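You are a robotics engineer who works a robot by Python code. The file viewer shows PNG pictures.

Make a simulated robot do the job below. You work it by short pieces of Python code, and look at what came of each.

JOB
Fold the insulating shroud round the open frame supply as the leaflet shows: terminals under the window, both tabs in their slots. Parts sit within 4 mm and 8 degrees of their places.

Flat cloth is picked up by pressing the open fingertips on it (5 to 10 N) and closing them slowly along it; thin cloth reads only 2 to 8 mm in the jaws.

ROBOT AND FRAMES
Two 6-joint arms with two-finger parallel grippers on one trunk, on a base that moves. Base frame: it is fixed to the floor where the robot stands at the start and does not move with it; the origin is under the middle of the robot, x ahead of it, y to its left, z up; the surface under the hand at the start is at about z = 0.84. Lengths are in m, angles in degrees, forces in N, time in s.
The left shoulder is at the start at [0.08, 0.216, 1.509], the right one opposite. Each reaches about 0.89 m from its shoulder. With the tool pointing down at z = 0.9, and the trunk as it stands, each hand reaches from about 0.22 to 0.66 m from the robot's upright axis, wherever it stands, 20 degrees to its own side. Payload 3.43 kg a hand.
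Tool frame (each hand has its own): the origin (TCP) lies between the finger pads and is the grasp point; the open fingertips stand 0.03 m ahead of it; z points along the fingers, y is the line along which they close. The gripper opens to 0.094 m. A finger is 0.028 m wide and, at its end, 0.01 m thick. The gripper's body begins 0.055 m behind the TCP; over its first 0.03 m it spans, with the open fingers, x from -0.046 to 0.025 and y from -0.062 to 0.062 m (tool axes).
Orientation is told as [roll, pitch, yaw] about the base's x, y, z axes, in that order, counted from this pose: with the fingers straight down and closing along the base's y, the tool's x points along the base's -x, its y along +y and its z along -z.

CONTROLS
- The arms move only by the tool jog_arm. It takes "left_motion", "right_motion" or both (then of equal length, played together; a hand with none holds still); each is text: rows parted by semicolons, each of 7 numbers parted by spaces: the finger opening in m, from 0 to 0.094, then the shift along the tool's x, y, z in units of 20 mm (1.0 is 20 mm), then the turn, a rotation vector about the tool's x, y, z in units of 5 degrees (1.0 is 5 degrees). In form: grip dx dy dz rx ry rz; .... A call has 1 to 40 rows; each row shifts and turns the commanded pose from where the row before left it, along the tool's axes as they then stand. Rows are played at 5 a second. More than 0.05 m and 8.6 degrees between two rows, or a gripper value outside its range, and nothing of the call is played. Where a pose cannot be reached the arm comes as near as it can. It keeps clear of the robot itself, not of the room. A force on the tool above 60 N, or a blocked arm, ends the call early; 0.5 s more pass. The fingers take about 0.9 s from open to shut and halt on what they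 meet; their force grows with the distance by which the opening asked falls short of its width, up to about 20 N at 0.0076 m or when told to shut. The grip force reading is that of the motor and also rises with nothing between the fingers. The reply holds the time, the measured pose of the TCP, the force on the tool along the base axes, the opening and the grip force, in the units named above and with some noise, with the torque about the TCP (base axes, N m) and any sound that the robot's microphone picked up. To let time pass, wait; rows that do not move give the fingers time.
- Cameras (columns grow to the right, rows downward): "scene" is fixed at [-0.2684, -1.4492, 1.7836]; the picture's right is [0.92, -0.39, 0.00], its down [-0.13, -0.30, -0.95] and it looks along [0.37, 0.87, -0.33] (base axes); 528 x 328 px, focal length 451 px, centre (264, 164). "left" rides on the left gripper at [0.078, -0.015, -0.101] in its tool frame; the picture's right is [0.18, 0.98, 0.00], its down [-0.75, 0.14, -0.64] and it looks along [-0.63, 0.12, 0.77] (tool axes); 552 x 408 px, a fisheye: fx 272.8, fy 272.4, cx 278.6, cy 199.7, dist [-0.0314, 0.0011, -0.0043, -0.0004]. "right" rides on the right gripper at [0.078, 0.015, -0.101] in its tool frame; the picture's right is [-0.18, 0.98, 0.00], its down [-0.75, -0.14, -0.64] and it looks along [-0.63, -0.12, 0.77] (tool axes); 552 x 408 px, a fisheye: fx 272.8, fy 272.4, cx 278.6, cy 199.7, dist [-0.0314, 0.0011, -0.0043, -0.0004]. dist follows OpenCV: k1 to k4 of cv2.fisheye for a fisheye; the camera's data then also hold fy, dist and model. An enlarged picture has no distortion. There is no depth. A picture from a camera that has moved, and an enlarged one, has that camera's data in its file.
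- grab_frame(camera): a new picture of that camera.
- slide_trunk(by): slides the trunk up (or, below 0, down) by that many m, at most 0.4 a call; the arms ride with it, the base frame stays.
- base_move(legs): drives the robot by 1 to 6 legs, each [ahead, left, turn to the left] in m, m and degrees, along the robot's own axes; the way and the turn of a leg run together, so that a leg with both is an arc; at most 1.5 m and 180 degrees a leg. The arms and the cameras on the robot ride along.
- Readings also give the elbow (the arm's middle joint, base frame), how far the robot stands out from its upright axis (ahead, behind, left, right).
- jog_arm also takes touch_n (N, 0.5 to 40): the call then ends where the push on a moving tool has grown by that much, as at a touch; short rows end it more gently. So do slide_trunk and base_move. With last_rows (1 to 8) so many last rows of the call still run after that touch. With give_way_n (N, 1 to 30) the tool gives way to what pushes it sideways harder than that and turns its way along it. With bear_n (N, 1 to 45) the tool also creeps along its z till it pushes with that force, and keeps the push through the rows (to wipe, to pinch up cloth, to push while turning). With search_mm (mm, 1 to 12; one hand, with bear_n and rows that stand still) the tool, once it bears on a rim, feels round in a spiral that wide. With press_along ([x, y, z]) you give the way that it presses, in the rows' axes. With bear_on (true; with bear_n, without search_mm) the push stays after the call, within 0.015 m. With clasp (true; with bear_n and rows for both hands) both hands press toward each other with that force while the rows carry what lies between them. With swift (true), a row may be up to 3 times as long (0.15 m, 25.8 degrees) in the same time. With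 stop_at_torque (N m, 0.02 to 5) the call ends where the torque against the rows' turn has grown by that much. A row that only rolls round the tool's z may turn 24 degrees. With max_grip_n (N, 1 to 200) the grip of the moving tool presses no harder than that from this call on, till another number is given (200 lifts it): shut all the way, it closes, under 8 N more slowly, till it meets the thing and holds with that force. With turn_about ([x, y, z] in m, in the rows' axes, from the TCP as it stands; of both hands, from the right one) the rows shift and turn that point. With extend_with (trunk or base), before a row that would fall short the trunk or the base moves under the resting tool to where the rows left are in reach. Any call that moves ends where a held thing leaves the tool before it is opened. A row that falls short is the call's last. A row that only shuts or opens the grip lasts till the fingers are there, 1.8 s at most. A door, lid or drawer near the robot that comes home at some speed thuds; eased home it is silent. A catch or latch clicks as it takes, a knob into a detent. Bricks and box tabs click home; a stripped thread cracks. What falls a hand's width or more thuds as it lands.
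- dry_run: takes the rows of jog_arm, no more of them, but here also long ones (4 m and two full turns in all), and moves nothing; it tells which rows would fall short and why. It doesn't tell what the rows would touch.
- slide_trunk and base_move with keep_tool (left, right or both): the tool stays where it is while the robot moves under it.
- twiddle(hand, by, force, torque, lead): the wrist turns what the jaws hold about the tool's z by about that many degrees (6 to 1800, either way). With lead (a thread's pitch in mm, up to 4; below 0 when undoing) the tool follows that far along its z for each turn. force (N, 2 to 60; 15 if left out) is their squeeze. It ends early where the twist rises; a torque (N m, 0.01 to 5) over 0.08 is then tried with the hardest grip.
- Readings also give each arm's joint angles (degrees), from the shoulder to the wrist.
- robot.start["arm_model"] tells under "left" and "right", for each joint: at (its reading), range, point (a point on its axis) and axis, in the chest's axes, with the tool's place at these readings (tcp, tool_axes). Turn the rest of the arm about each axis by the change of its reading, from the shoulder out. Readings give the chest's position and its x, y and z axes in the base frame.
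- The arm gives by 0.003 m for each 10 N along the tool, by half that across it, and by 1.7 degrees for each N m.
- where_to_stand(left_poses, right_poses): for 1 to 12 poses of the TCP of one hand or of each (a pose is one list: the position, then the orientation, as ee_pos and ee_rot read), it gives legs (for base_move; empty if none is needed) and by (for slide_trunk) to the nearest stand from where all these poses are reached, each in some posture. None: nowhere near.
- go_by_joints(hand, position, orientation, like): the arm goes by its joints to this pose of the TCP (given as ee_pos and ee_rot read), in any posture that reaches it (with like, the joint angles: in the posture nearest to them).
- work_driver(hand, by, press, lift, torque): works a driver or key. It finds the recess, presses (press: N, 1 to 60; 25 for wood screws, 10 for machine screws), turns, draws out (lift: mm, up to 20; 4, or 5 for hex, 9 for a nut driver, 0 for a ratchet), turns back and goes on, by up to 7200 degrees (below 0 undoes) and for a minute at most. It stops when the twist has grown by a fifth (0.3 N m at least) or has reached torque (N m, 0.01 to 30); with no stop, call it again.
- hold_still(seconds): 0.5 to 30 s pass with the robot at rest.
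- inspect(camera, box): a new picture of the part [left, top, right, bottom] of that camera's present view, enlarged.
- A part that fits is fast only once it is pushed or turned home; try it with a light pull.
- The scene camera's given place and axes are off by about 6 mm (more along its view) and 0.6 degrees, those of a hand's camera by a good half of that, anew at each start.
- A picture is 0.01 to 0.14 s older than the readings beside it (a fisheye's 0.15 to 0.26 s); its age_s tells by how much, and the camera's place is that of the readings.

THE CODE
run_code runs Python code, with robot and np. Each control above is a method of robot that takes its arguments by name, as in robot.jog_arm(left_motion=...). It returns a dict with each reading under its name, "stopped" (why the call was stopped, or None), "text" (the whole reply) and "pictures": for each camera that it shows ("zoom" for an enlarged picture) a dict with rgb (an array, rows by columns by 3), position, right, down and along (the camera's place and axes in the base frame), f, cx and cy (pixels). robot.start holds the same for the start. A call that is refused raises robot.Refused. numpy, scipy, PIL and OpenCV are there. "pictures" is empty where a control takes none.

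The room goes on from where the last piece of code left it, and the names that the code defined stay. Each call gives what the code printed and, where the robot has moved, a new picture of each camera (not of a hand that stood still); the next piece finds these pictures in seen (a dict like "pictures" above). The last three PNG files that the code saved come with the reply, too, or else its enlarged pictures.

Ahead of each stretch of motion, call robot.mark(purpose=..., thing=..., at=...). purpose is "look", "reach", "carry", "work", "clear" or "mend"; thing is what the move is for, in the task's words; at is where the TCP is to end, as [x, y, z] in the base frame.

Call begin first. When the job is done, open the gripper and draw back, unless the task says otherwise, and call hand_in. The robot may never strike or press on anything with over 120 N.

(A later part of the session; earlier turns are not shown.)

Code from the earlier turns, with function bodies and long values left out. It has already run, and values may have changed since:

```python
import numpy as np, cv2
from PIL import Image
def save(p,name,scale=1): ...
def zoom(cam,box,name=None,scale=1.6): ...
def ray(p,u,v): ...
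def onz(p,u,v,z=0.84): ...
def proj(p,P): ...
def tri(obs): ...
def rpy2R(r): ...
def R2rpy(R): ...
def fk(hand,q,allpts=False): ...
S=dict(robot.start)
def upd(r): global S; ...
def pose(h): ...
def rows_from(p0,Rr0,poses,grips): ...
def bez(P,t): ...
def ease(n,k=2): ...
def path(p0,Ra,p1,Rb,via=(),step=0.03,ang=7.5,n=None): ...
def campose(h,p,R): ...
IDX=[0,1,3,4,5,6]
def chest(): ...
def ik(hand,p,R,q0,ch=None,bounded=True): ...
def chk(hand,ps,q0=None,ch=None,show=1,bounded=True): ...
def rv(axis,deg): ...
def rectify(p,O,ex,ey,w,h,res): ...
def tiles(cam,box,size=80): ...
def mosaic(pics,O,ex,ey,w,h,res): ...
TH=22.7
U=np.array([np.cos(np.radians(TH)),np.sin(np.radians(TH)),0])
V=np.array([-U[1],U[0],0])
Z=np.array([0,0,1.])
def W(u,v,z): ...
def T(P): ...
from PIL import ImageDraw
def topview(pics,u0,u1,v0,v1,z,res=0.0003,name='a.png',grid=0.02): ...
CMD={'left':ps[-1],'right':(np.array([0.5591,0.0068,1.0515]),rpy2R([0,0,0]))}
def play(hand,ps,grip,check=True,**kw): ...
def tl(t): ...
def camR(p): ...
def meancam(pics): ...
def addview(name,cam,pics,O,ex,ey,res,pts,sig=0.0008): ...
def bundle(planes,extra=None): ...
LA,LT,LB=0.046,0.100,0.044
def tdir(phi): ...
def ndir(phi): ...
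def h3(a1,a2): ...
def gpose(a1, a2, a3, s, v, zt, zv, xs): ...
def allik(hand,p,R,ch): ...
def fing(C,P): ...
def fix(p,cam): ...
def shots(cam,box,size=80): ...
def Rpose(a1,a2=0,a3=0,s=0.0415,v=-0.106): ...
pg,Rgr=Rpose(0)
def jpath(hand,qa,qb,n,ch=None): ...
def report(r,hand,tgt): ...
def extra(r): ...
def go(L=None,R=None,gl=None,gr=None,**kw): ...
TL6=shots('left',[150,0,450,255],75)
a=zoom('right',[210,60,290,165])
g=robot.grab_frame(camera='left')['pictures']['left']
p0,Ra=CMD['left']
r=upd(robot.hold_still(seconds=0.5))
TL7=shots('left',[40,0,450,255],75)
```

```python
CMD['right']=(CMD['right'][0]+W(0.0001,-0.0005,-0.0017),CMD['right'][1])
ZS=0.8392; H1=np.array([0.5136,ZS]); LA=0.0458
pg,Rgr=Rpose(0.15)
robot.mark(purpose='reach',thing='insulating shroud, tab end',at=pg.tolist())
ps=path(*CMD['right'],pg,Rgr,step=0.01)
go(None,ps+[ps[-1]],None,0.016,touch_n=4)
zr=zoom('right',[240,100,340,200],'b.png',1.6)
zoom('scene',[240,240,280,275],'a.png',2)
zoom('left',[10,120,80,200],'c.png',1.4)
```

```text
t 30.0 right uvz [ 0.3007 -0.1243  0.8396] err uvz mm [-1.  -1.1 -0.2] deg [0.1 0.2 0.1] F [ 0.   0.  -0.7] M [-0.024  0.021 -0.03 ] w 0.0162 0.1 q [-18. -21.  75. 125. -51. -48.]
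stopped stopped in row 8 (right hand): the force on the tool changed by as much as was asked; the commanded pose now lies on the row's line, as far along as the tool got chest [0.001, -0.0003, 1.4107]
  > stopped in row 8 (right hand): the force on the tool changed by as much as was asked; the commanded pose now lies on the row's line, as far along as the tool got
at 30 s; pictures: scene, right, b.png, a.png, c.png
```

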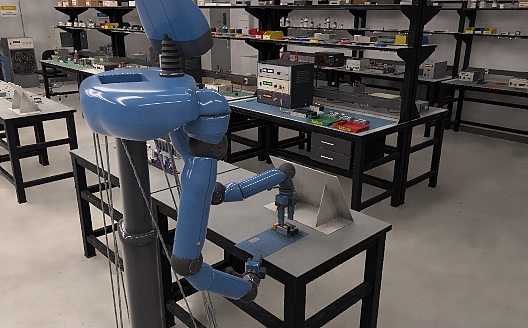

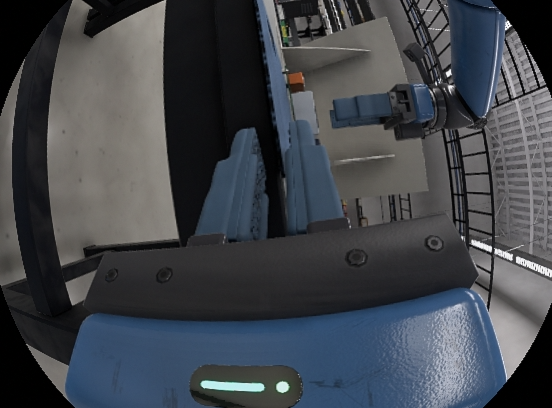

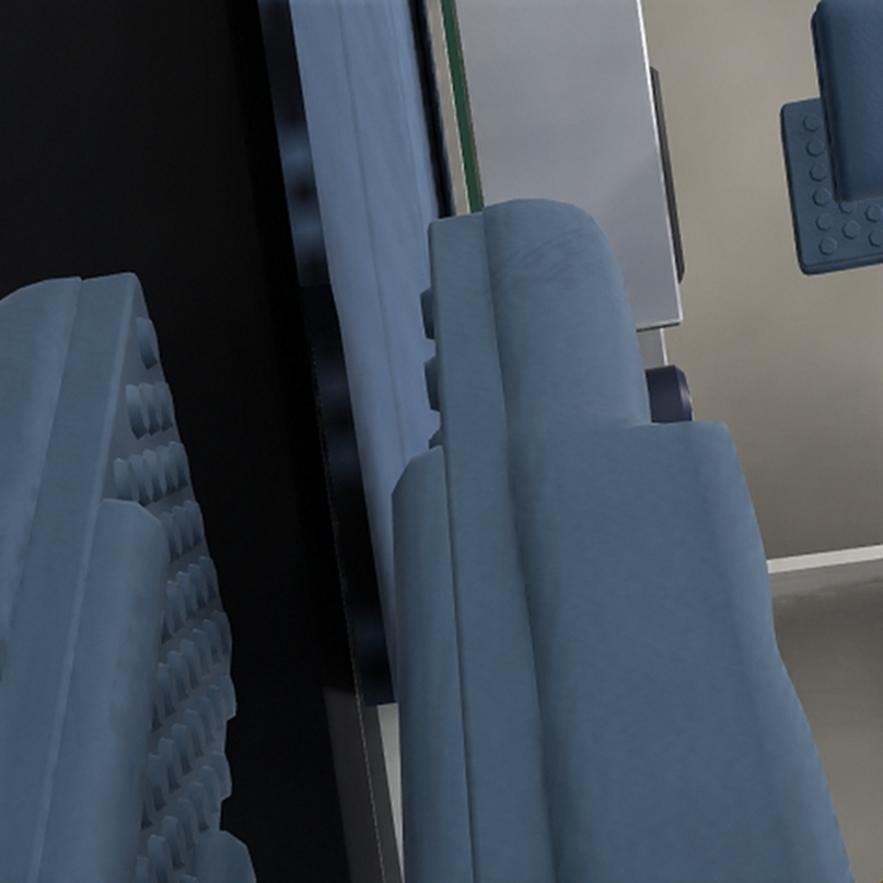

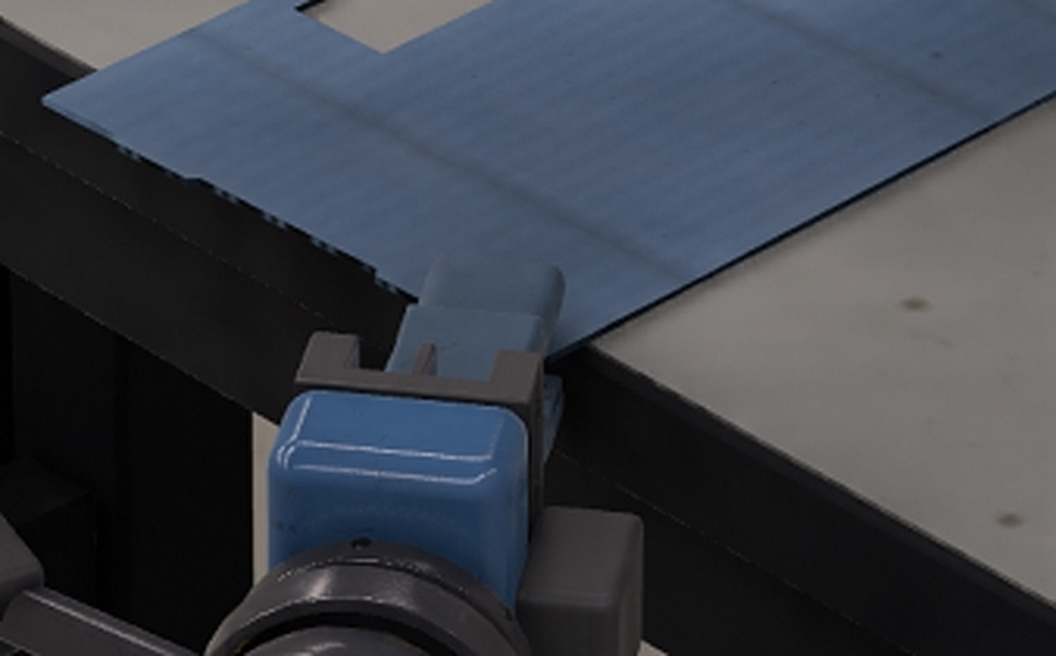

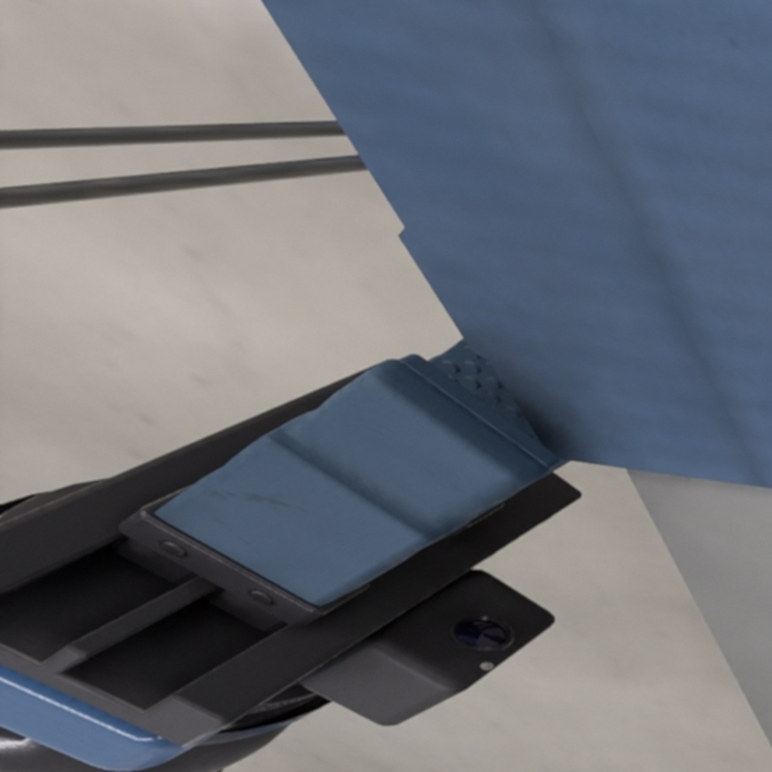

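```python
def frameB(a1,a2,a3,H=None):
    H=H1 if H is None else H; ph=a1+a2+a3
    return W(H[0],0,H[1])+LA*tdir(a1)+LT*tdir(a1+a2),np.stack([tdir(ph),-V,ndir(ph)],1)
def attach(ps,a):
    o,B=frameB(*a); return B.T@(ps[0]-o),B.T@ps[1]
def held(G,a1,a2=0,a3=0,H=None):
    o,B=frameB(a1,a2,a3,H); return o+B@G[0],B@G[1]
GR=attach(CMD['right'],(0.1,0,0)); print(GR[0],np.linalg.det(GR[1]))
robot.mark(purpose='work',thing='insulating shroud: fold the back wall up',at=held(GR,90)[0].tolist())
go(None,[CMD['right']],None,0.0)
if S['right_grip_force']>5:
    ps=[held(GR,a) for a in (1.5,4,8,12,16,19,20,20,20)]
    go(None,ps,None,0.0)
zoom('scene',[232,205,316,275],'a.png',2.4)
TL8=shots('left',[40,0,450,255],75)
_=topview(TL8,0.44,0.64,-0.14,0.06,0.8398,0.0002,'b.png',0.01)
zr=zoom('right',[200,0,380,200],'c.png',1.8)
```

```text
[0.0671 0.1243 0.    ] 1.0
t 30.8 right uvz [ 0.301  -0.1231  0.8408] err uvz mm [0.3 1.2 1.2] deg [-0.1 -0.1 -0. ] F [-2.2 -1.7  3.4] M [-0.004 -0.139 -0.13 ] w 0.0013 19.5 q [-18. -21.  75. 125. -51. -48.]
stopped None chest [-0.0012, 0.0001, 1.4096]
  > left_mean force: [-0.14, -0.34, -0.01]
  > right_mean force: [-1.6, -1.81, 0.57]
t 32.7 right uvz [ 0.3135 -0.1217  0.9124] err uvz mm [-0.1  2.6  0.4] deg [ 0.1 -0.2  0.1] F [-0.7 -0.6 -1.5] M [-0.032  0.002 -0.02 ] w 0.0012 20.0 q [-19. -28. 106.  79. -40.  13.]
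stopped None chest [0.0004, 0.0004, 1.4104]
  > left_mean force: [-0.13, 0.07, 0.06]
  > right_mean force: [0.06, -0.47, -0.54]
at 33 s; pictures: scene, right, a.png, b.png, c.png
```

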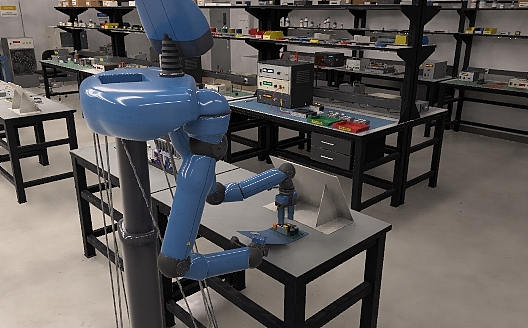

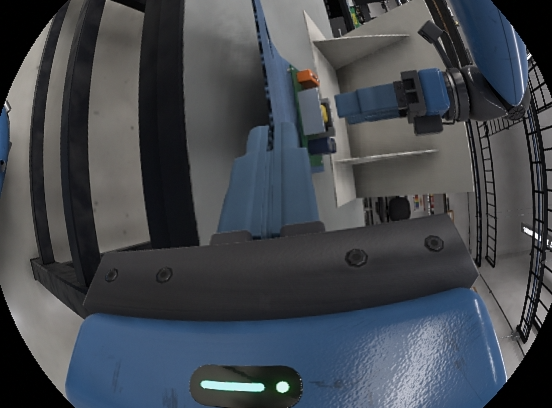

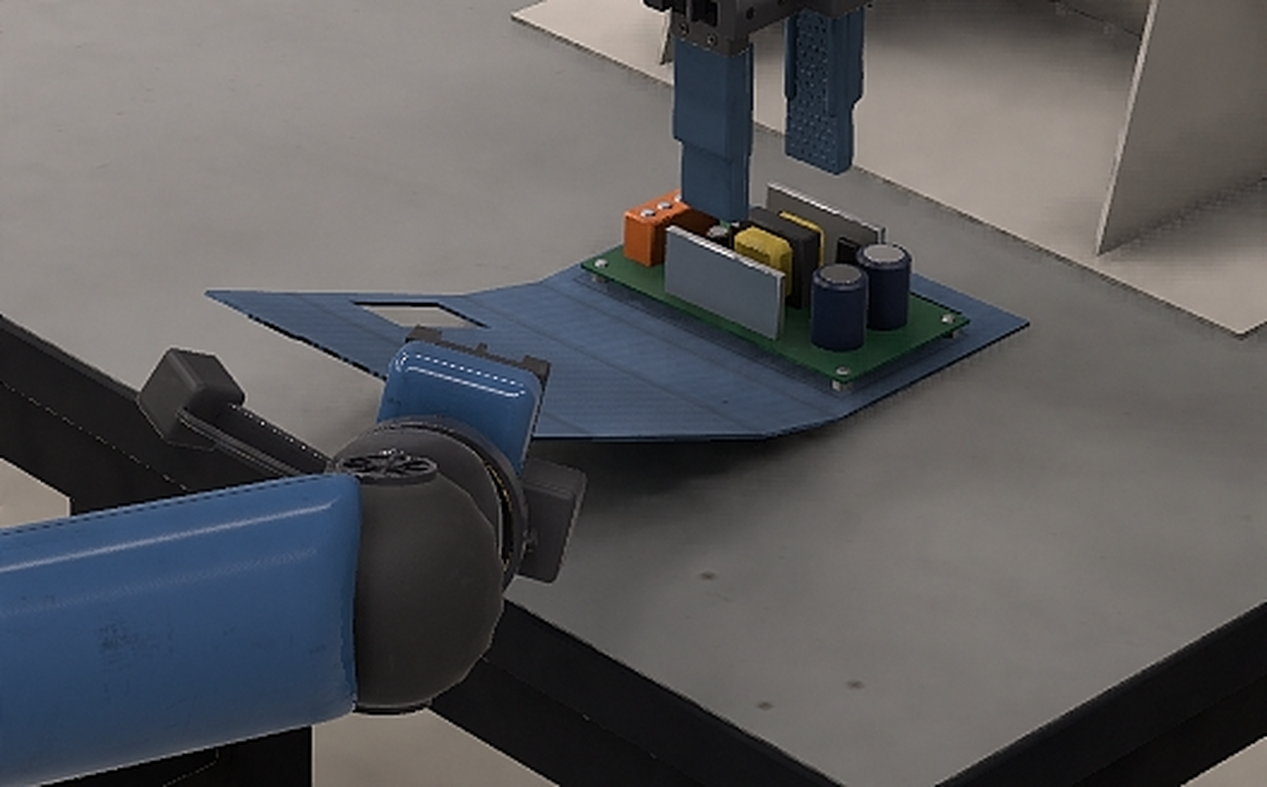

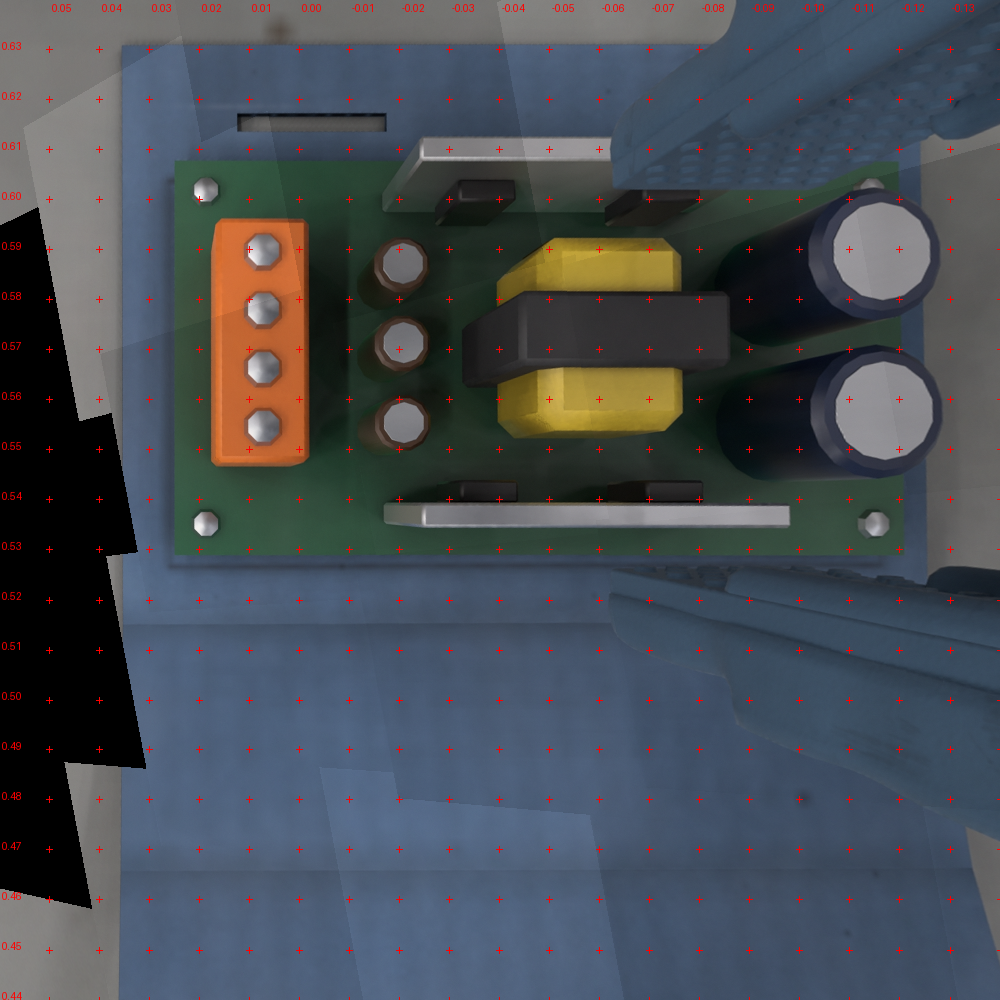

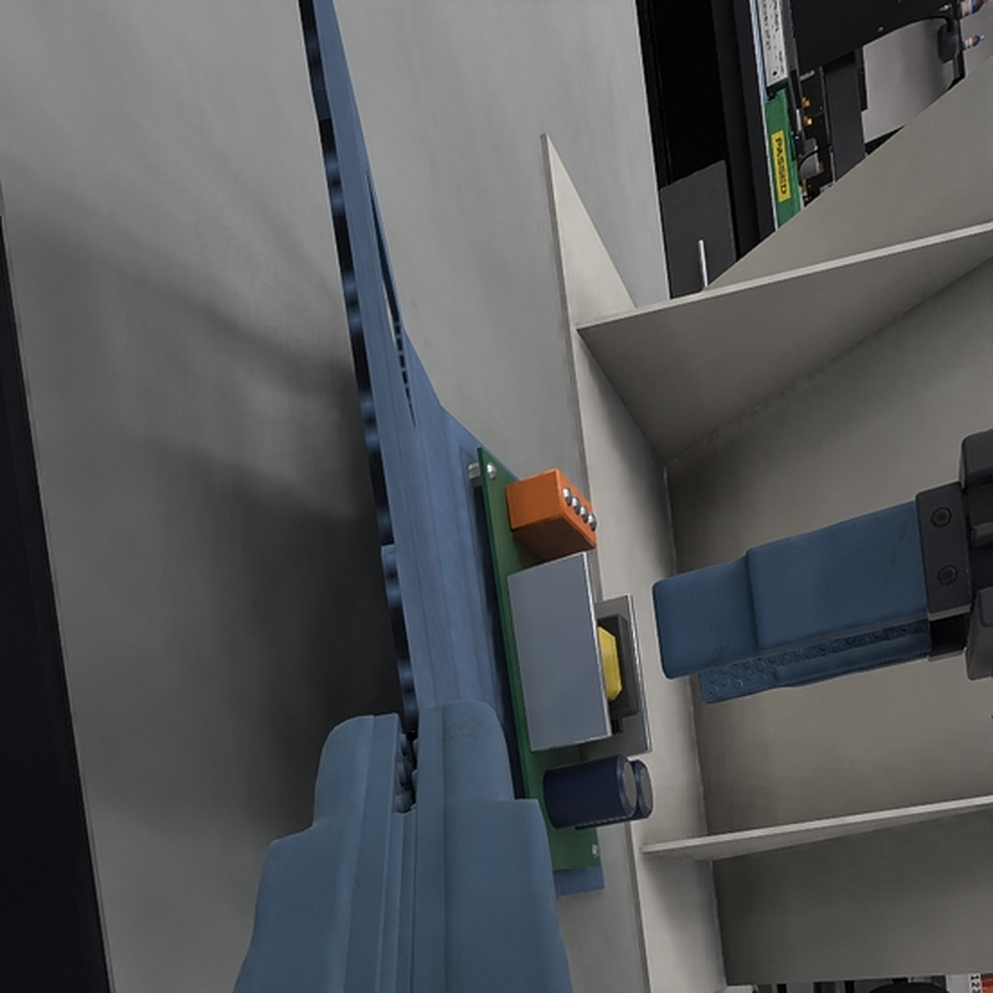

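```python
def Llean(lam,tip):
    R=rv(U,-lam)@rpy2R([0,0,TH-90]); return tip-0.03*R[:,2],R
ph,Rh=Llean(50,W(0.5652,0.004,0.863)); print(T(Rh[:,2]),T(Rh[:,0]))
p0,Ra=CMD['left']; tip0=p0+0.03*Ra[:,2]; tip1=ph+0.03*Rh[:,2]
ts=ease(13)
ps=[Llean(50*min(1,t/0.72),bez([tip0,W(0.565,0.01,0.905),tip1-0.035*Rh[:,2]+0.005*Z,tip1],t)) for t in ts]
for (p,R),(q,e) in zip(ps,chk('left',ps,show=0)): print(T(p+0.03*R[:,2]).round(3),q[IDX].round(),round(e,1))
robot.mark(purpose='reach',thing='open frame supply: hold it down by the terminal block',at=ph.tolist())
go(ps+[ps[-1]],None,0.062)
zoom('scene',[255,205,316,255],'a.png',2.4)
zoom('right',[275,50,345,130],'b.png',1.6)
```

```text
[ 0.     -0.766  -0.6428] [ 0.      0.6428 -0.766 ]
[ 0.558 -0.042  0.902] [  -4.   16.   92.    2. -107.  -63.] 0.0
[ 0.559 -0.033  0.902] [  -1.   14.   94.    6. -106.  -65.] 0.0
[ 0.561 -0.02   0.902] [   4.   12.   96.   12. -104.  -68.] 0.0
[ 0.562 -0.009  0.9  ] [   9.   11.   97.   19. -102.  -71.] 0.0
[0.563 0.    0.898] [  13.    9.   97.   25. -100.  -75.] 0.0
[0.564 0.007 0.896] [ 17.   9.  95.  32. -99. -78.] 0.0
[0.564 0.012 0.892] [ 21.   8.  92.  38. -97. -82.] 0.0
[0.565 0.015 0.888] [ 24.   8.  88.  44. -96. -87.] 0.0
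[0.565 0.016 0.882] [ 27.   8.  84.  50. -94. -91.] 0.0
[0.565 0.014 0.877] [ 26.   9.  83.  50. -94. -91.] 0.0
[0.565 0.01  0.87 ] [ 26.   9.  81.  50. -92. -92.] 0.0
[0.565 0.006 0.865] [ 25.   9.  80.  50. -91. -92.] 0.0
[0.565 0.004 0.863] [ 25.   9.  80.  50. -91. -92.] 0.0
t 35.7 left uvz [0.5661 0.0265 0.8807] err uvz mm [ 0.9 -0.5 -1.6] deg [ 0.1 -0.3 -0.1] F [-0.5  0.4  0.1] M [0.   0.   0.01] w 0.0619 0.1 q [ 25.   9.  80.  50. -91. -93.]
stopped None chest [0.0003, 0.0004, 1.4104]
at 36 s; pictures: scene, left, a.png, b.png
```

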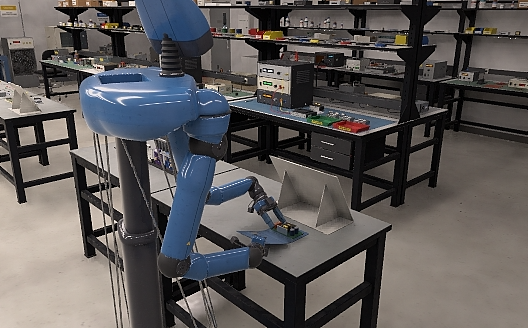

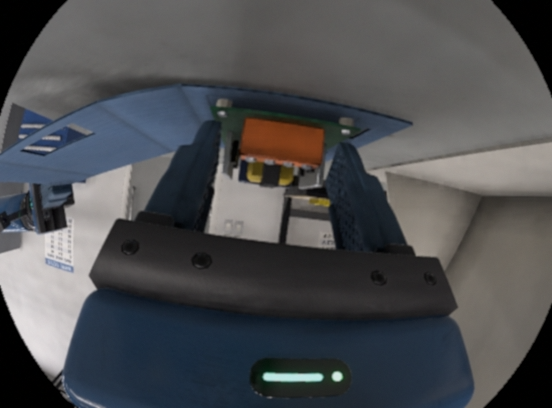

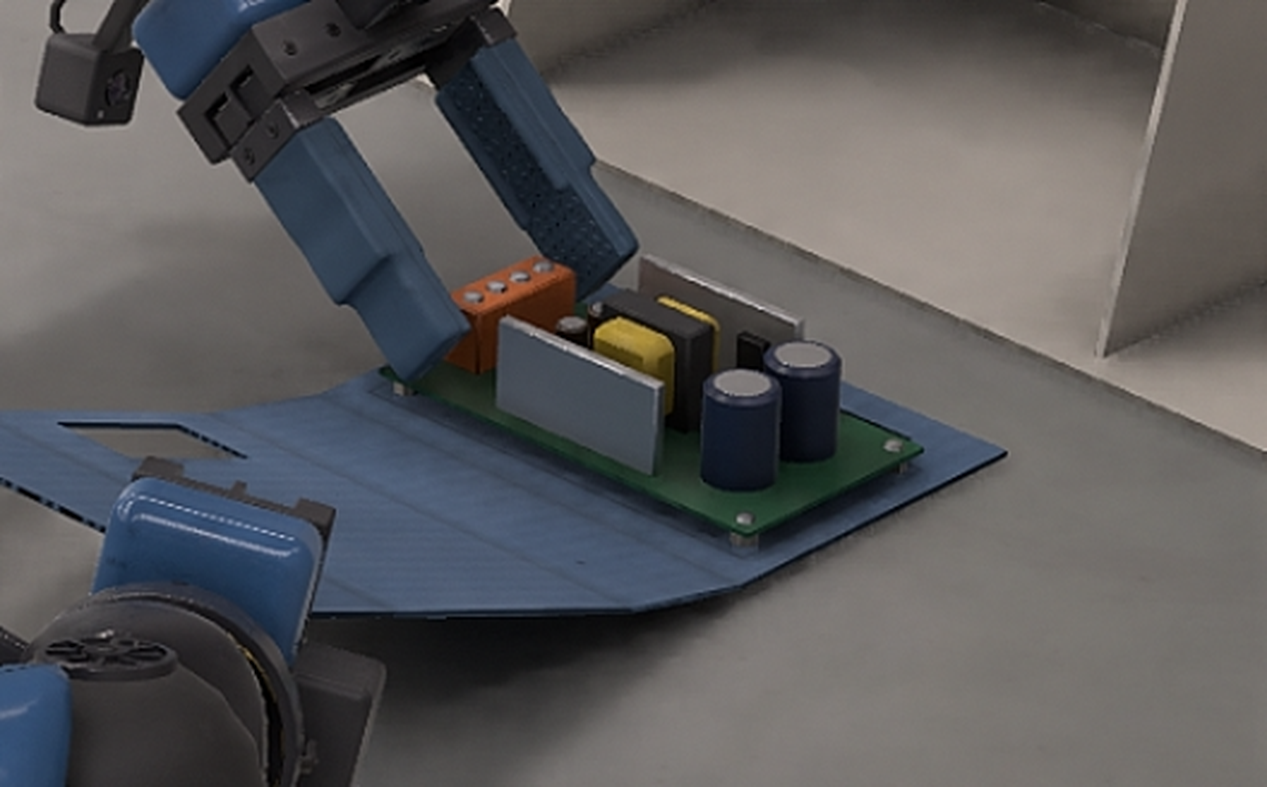

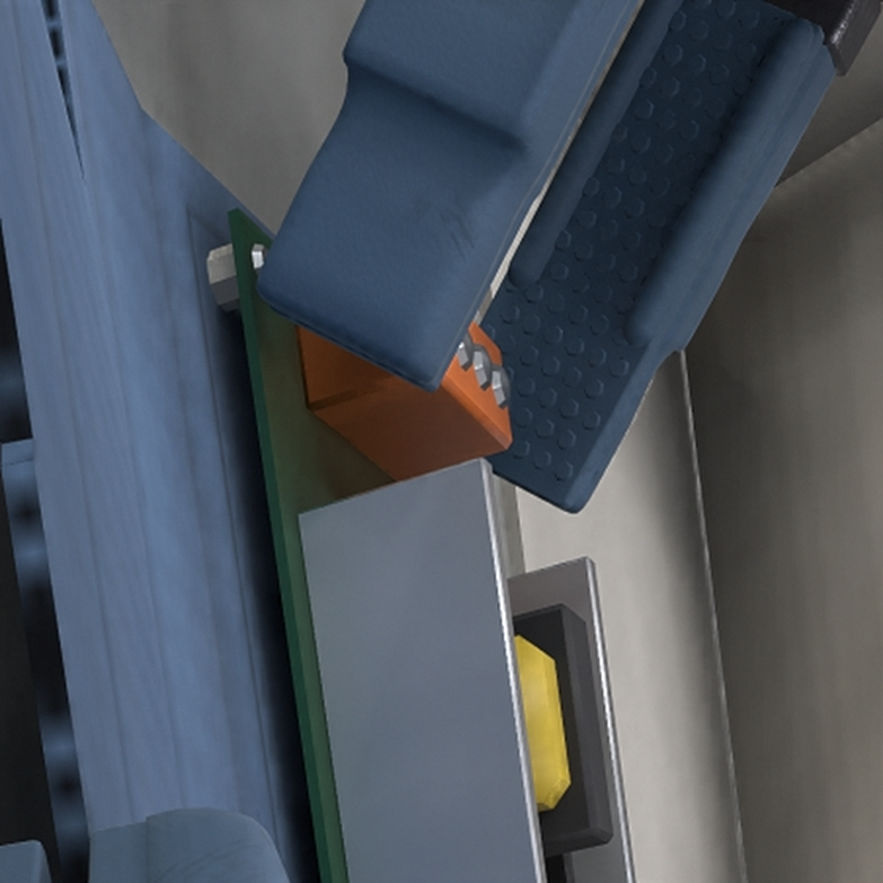

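```python
def sideview(pics,u0,u1,z0,z1,v,res=0.0002,name='a.png',grid=0.01):
    im=mosaic(pics,W(u0,v,z1),U,-Z,u1-u0,z1-z0,res)
    im=np.clip(255*(im/255.)**0.7,0,255).astype(np.uint8)
    I=Image.fromarray(im); D=ImageDraw.Draw(I)
    for z in np.arange(np.ceil(z0/grid)*grid,z1,grid):
        y=(z1-z)/res; D.text((2,y-10),'%.2f'%z,fill=(255,0,0))
        for u in np.arange(np.ceil(u0/grid)*grid,u1,grid):
            x=(u-u0)/res; D.line([x-2,y,x+2,y],fill=(255,0,0)); D.line([x,y-2,x,y+2],fill=(255,0,0))
    for u in np.arange(np.ceil(u0/grid)*grid,u1,grid): D.text(((u-u0)/res+2,2),'%.2f'%u,fill=(255,0,0))
    I.save(name); return im
p0,Ra=CMD['left']; p1=p0-0.001*U
robot.mark(purpose='work',thing='open frame supply: hold it down on the shroud',at=(p1-0.003*Z).tolist())
go([(p1,Ra),(p1,Ra)],None,[0.062,0.0],max_grip_n=200)
go([(p1-d*Z,Ra) for d in (0.001,0.002,0.003,0.003,0.003)],None,0.0,touch_n=10)
TL9=shots('left',[0,70,430,200],70)
_=sideview(TL9,0.40,0.65,0.82,0.90,0.0355,0.00017,'a.png')
zoom('scene',[255,205,316,255],'c.png',2.4)
zoom('right',[275,50,345,180],'b.png',1.8)
```

```text
t 37.1 left uvz [0.5643 0.027  0.8819] err uvz mm [ 0.1  0.  -0.4] deg [ 0.2 -0.1 -0. ] F [-0.1 -0.3 -0.1] M [ 0.015  0.037 -0.04 ] w 0.0418 19.6 q [ 25.   9.  80.  50. -91. -92.]
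stopped None chest [0.0004, 0.0006, 1.4104]
t 38.3 left uvz [0.5652 0.0274 0.8799] err uvz mm [1.  0.4 0.6] deg [-0.  -0.4 -0.1] F [-1.6 -0.2  4.9] M [-0.062 -0.071 -0.03 ] w 0.0417 20.5 q [ 25.   9.  80.  50. -91. -93.]
stopped None chest [-0.0001, 0.0003, 1.4104]
  > left_mean force: [-1.64, -0.67, 4.56]
  > right_mean force: [1.32, 1.26, -2.0]
at 38 s; pictures: scene, left, a.png, c.png, b.png
```

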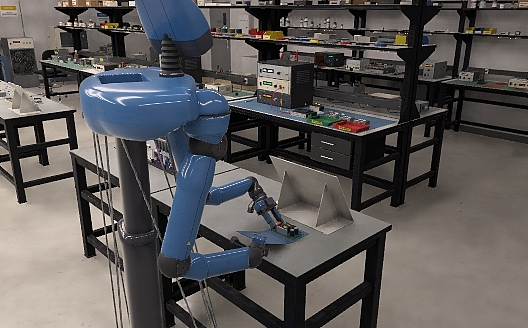

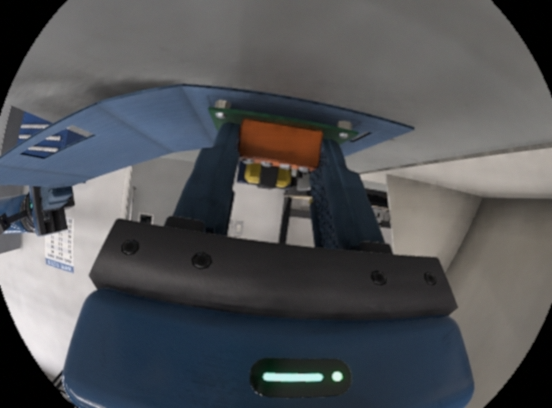

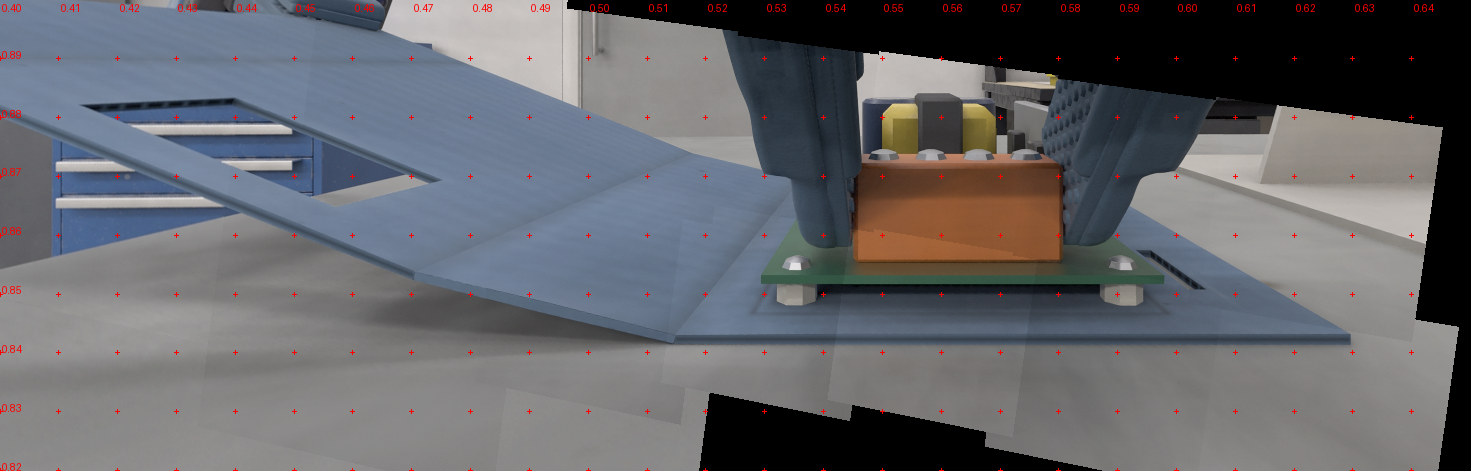

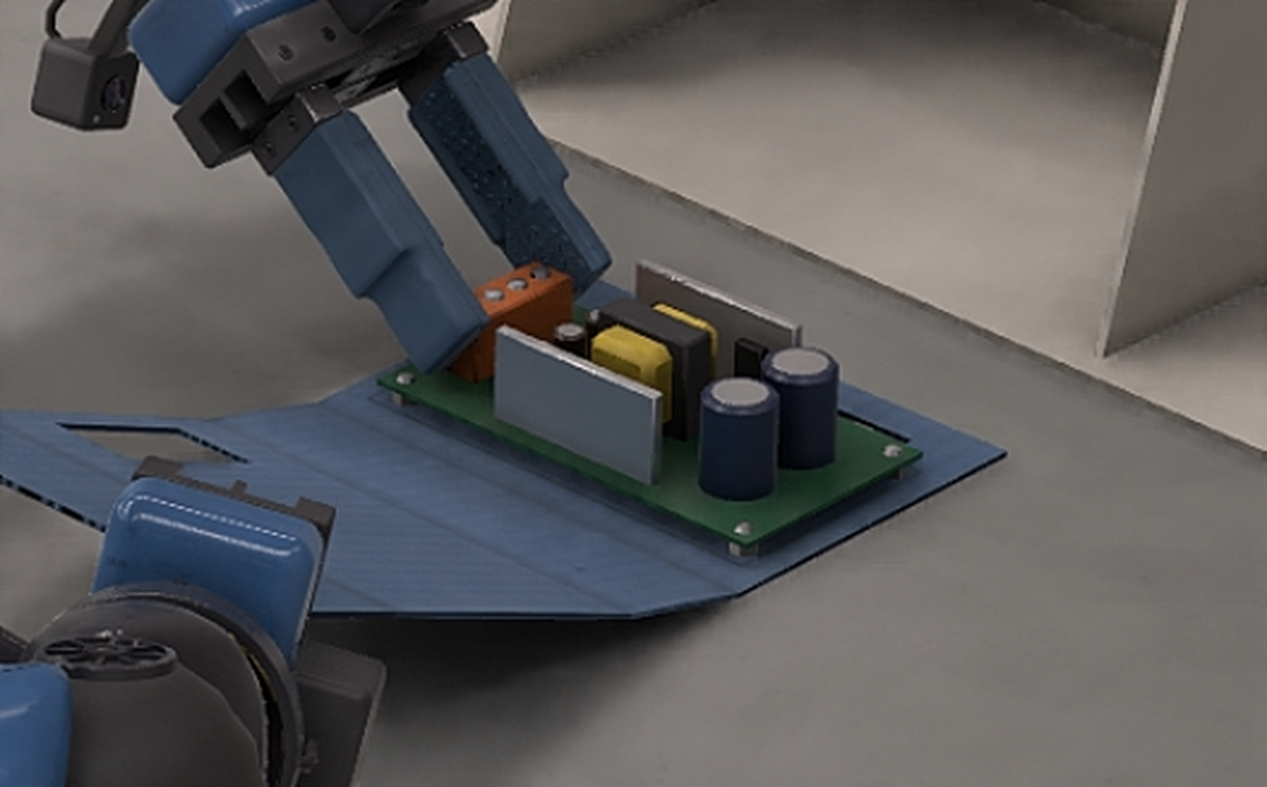

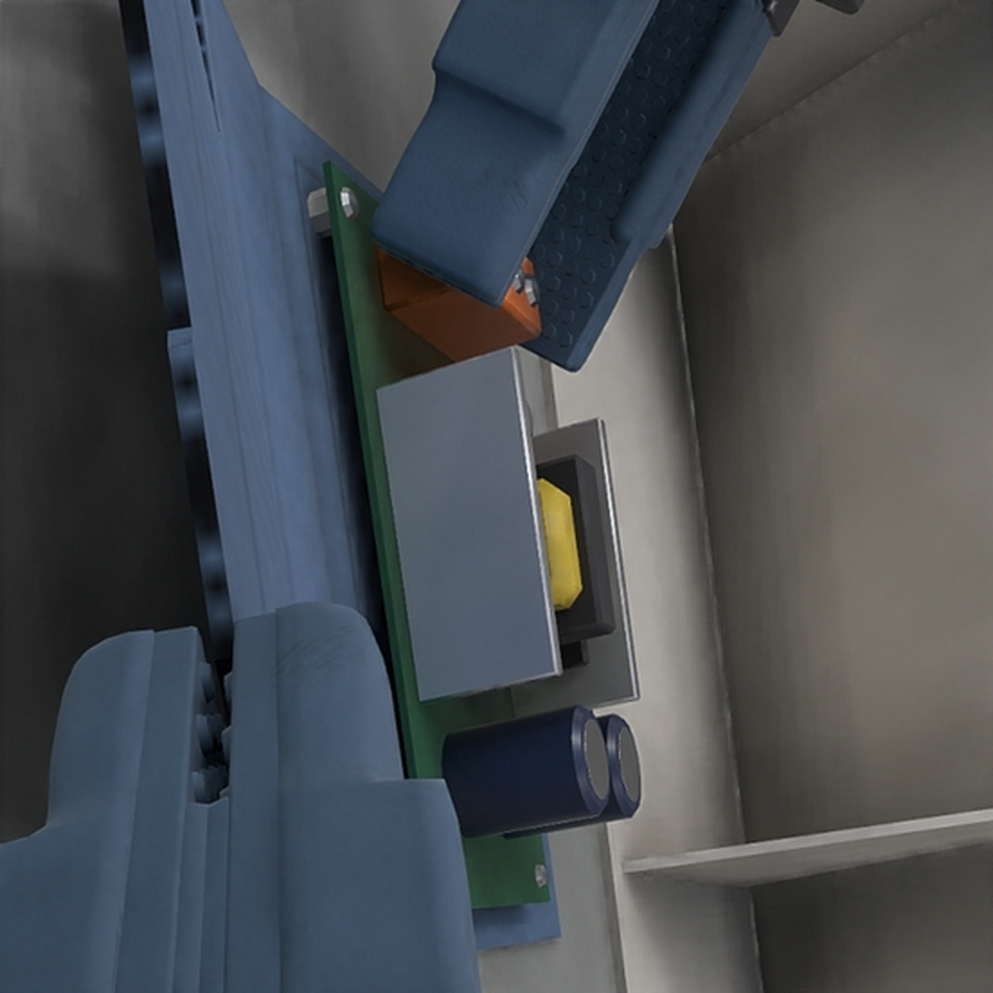

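```python
H1=np.array([0.5141,0.8392])
GR=attach(CMD['right'],(14.4,7.6,-2)); print(GR[0])
robot.mark(purpose='work',thing='insulating shroud: fold the back wall up',at=held(GR,90)[0].tolist())
A0=np.array([14.4,7.6,-2]);A1=np.array([50,12,-3])
ps=[held(GR,*(A0+(A1-A0)*t)) for t in ease(11)]
go(None,ps+[ps[-1]]*2,None,0.0)
TL9=shots('left',[0,70,430,270],70)
_=sideview(TL9,0.40,0.65,0.82,1.0,0.0341,0.0002,'a.png')
zoom('scene',[240,185,316,255],'c.png',2.4)
```

```text
[0.0678 0.1243 0.0008]
t 41.0 right uvz [ 0.4033 -0.1234  1.0215] err uvz mm [-0.2  0.9  0.4] deg [-0.2 -0.1 -0.1] F [-1.3 -0.1 -0.4] M [-0.028  0.088  0.08 ] w 0.0012 19.7 q [-21.  -1. 120.  36. -89.  88.]
stopped None chest [-0.0006, -0.0016, 1.4098]
  > left_mean force: [-1.2, -0.42, 4.25]
  > right_mean force: [-0.65, 0.27, 0.08]
at 41 s; pictures: scene, right, a.png, c.png
```

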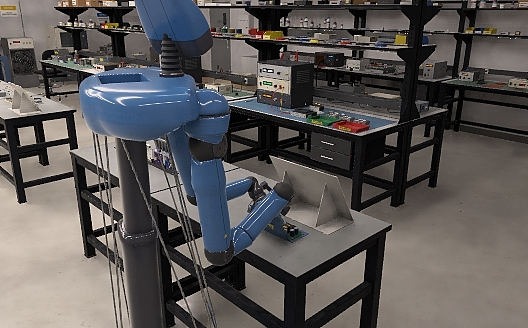

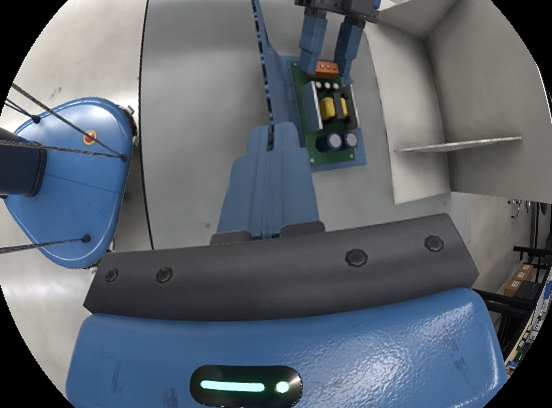

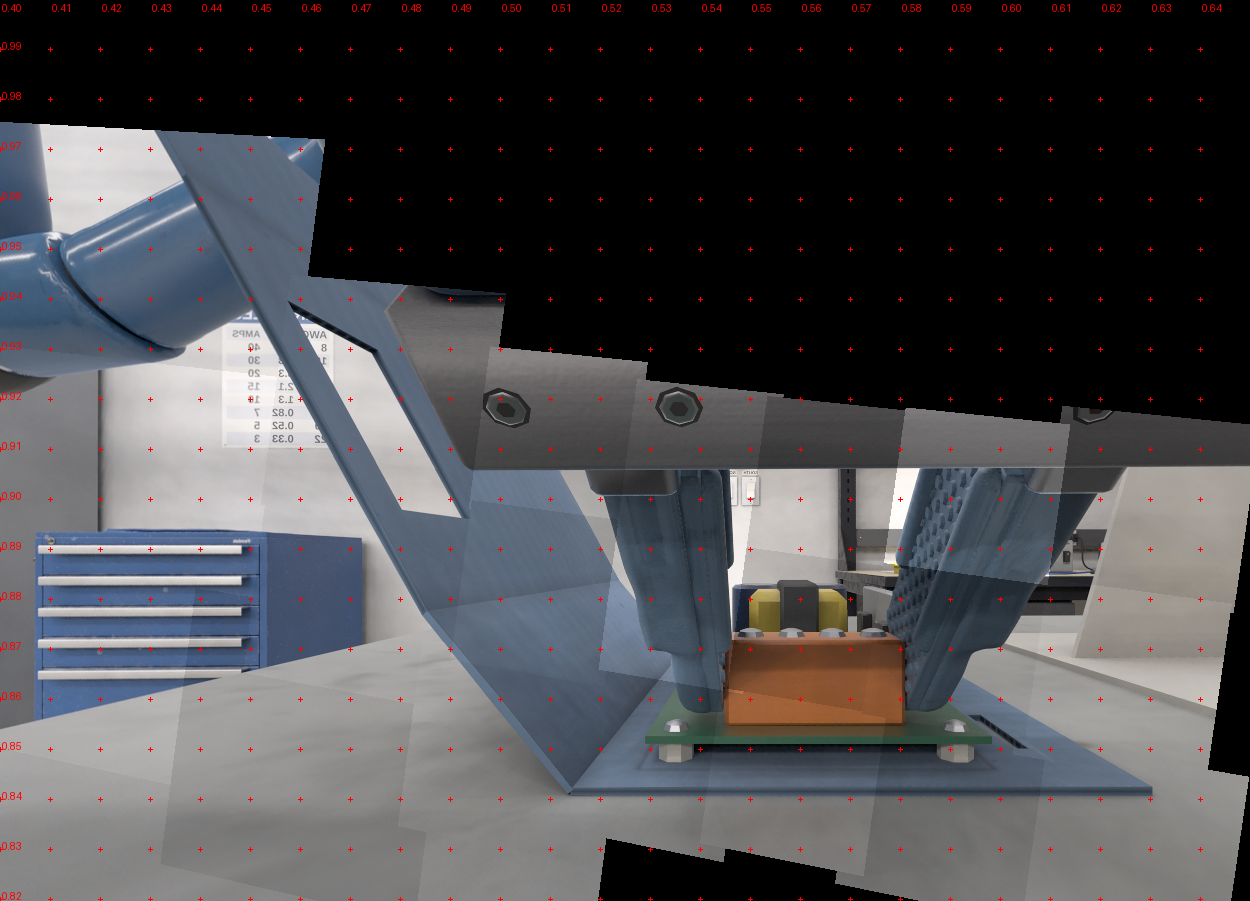

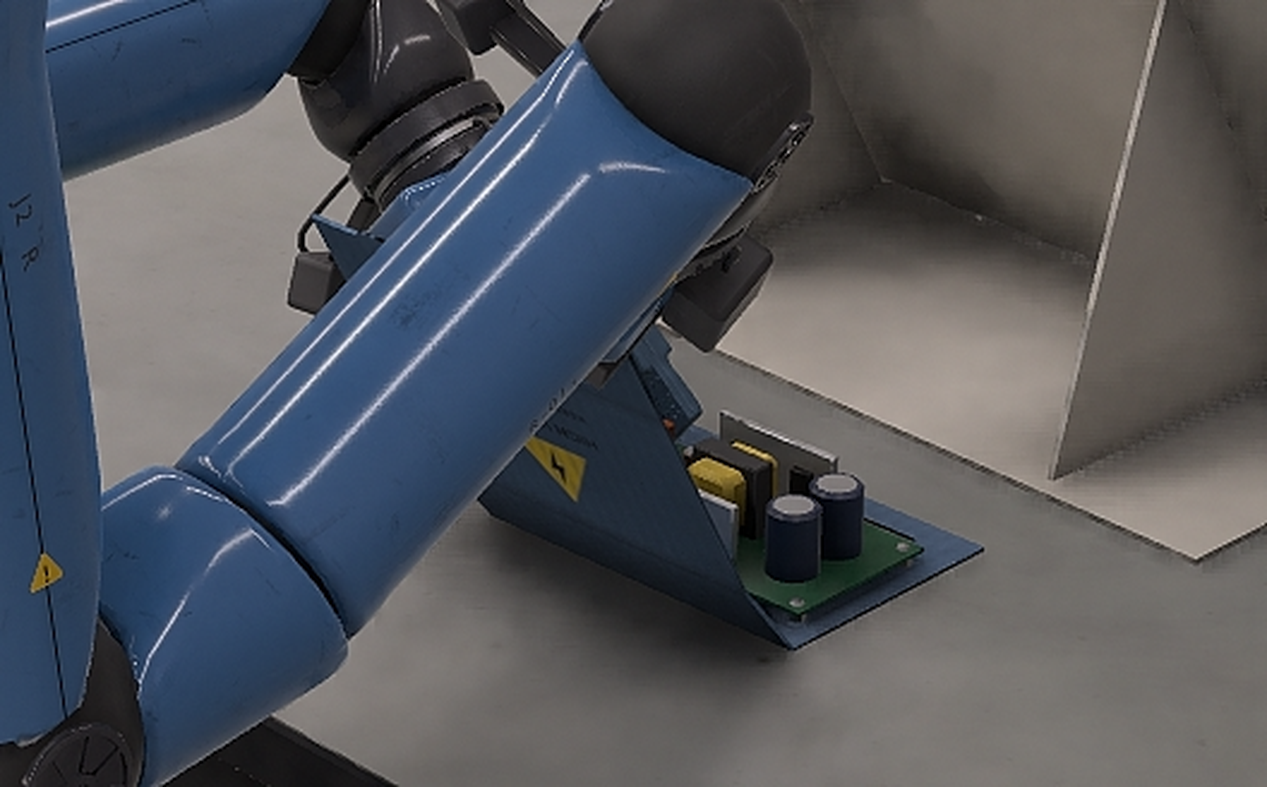

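```python
TR2=shots('right',[270,0,400,190],65); TL9b=TL9
A0=A1.copy();A1=np.array([95,7,-3])
ps=[held(GR,*(A0+(A1-A0)*t)) for t in ease(13)]
go(None,ps+[ps[-1]]*2,None,0.0)
TL9=shots('left',[100,70,430,270],70)
_=sideview(TL9,0.45,0.65,0.82,0.92,0.0341,0.0002,'a.png')
zoom('scene',[255,175,326,245],'c.png',2.4)
zoom('right',[230,0,400,200],'b.png',1.8)
```

```text
t 44.3 right uvz [ 0.5494 -0.1225  1.0505] err uvz mm [-0.9  1.8  1. ] deg [-0.1 -0.  -0.2] F [-1.5  0.2 -2.8] M [-0.011  0.026  0.14 ] w 0.0012 19.3 q [ -22.   42.   64.   38. -111.  104.]
stopped None chest [-0.0002, -0.0014, 1.4097]
  > left_mean force: [-1.59, -0.66, 4.06]
  > right_mean force: [-0.69, 0.21, -1.75]
at 44 s; pictures: scene, right, a.png, c.png, b.png
```

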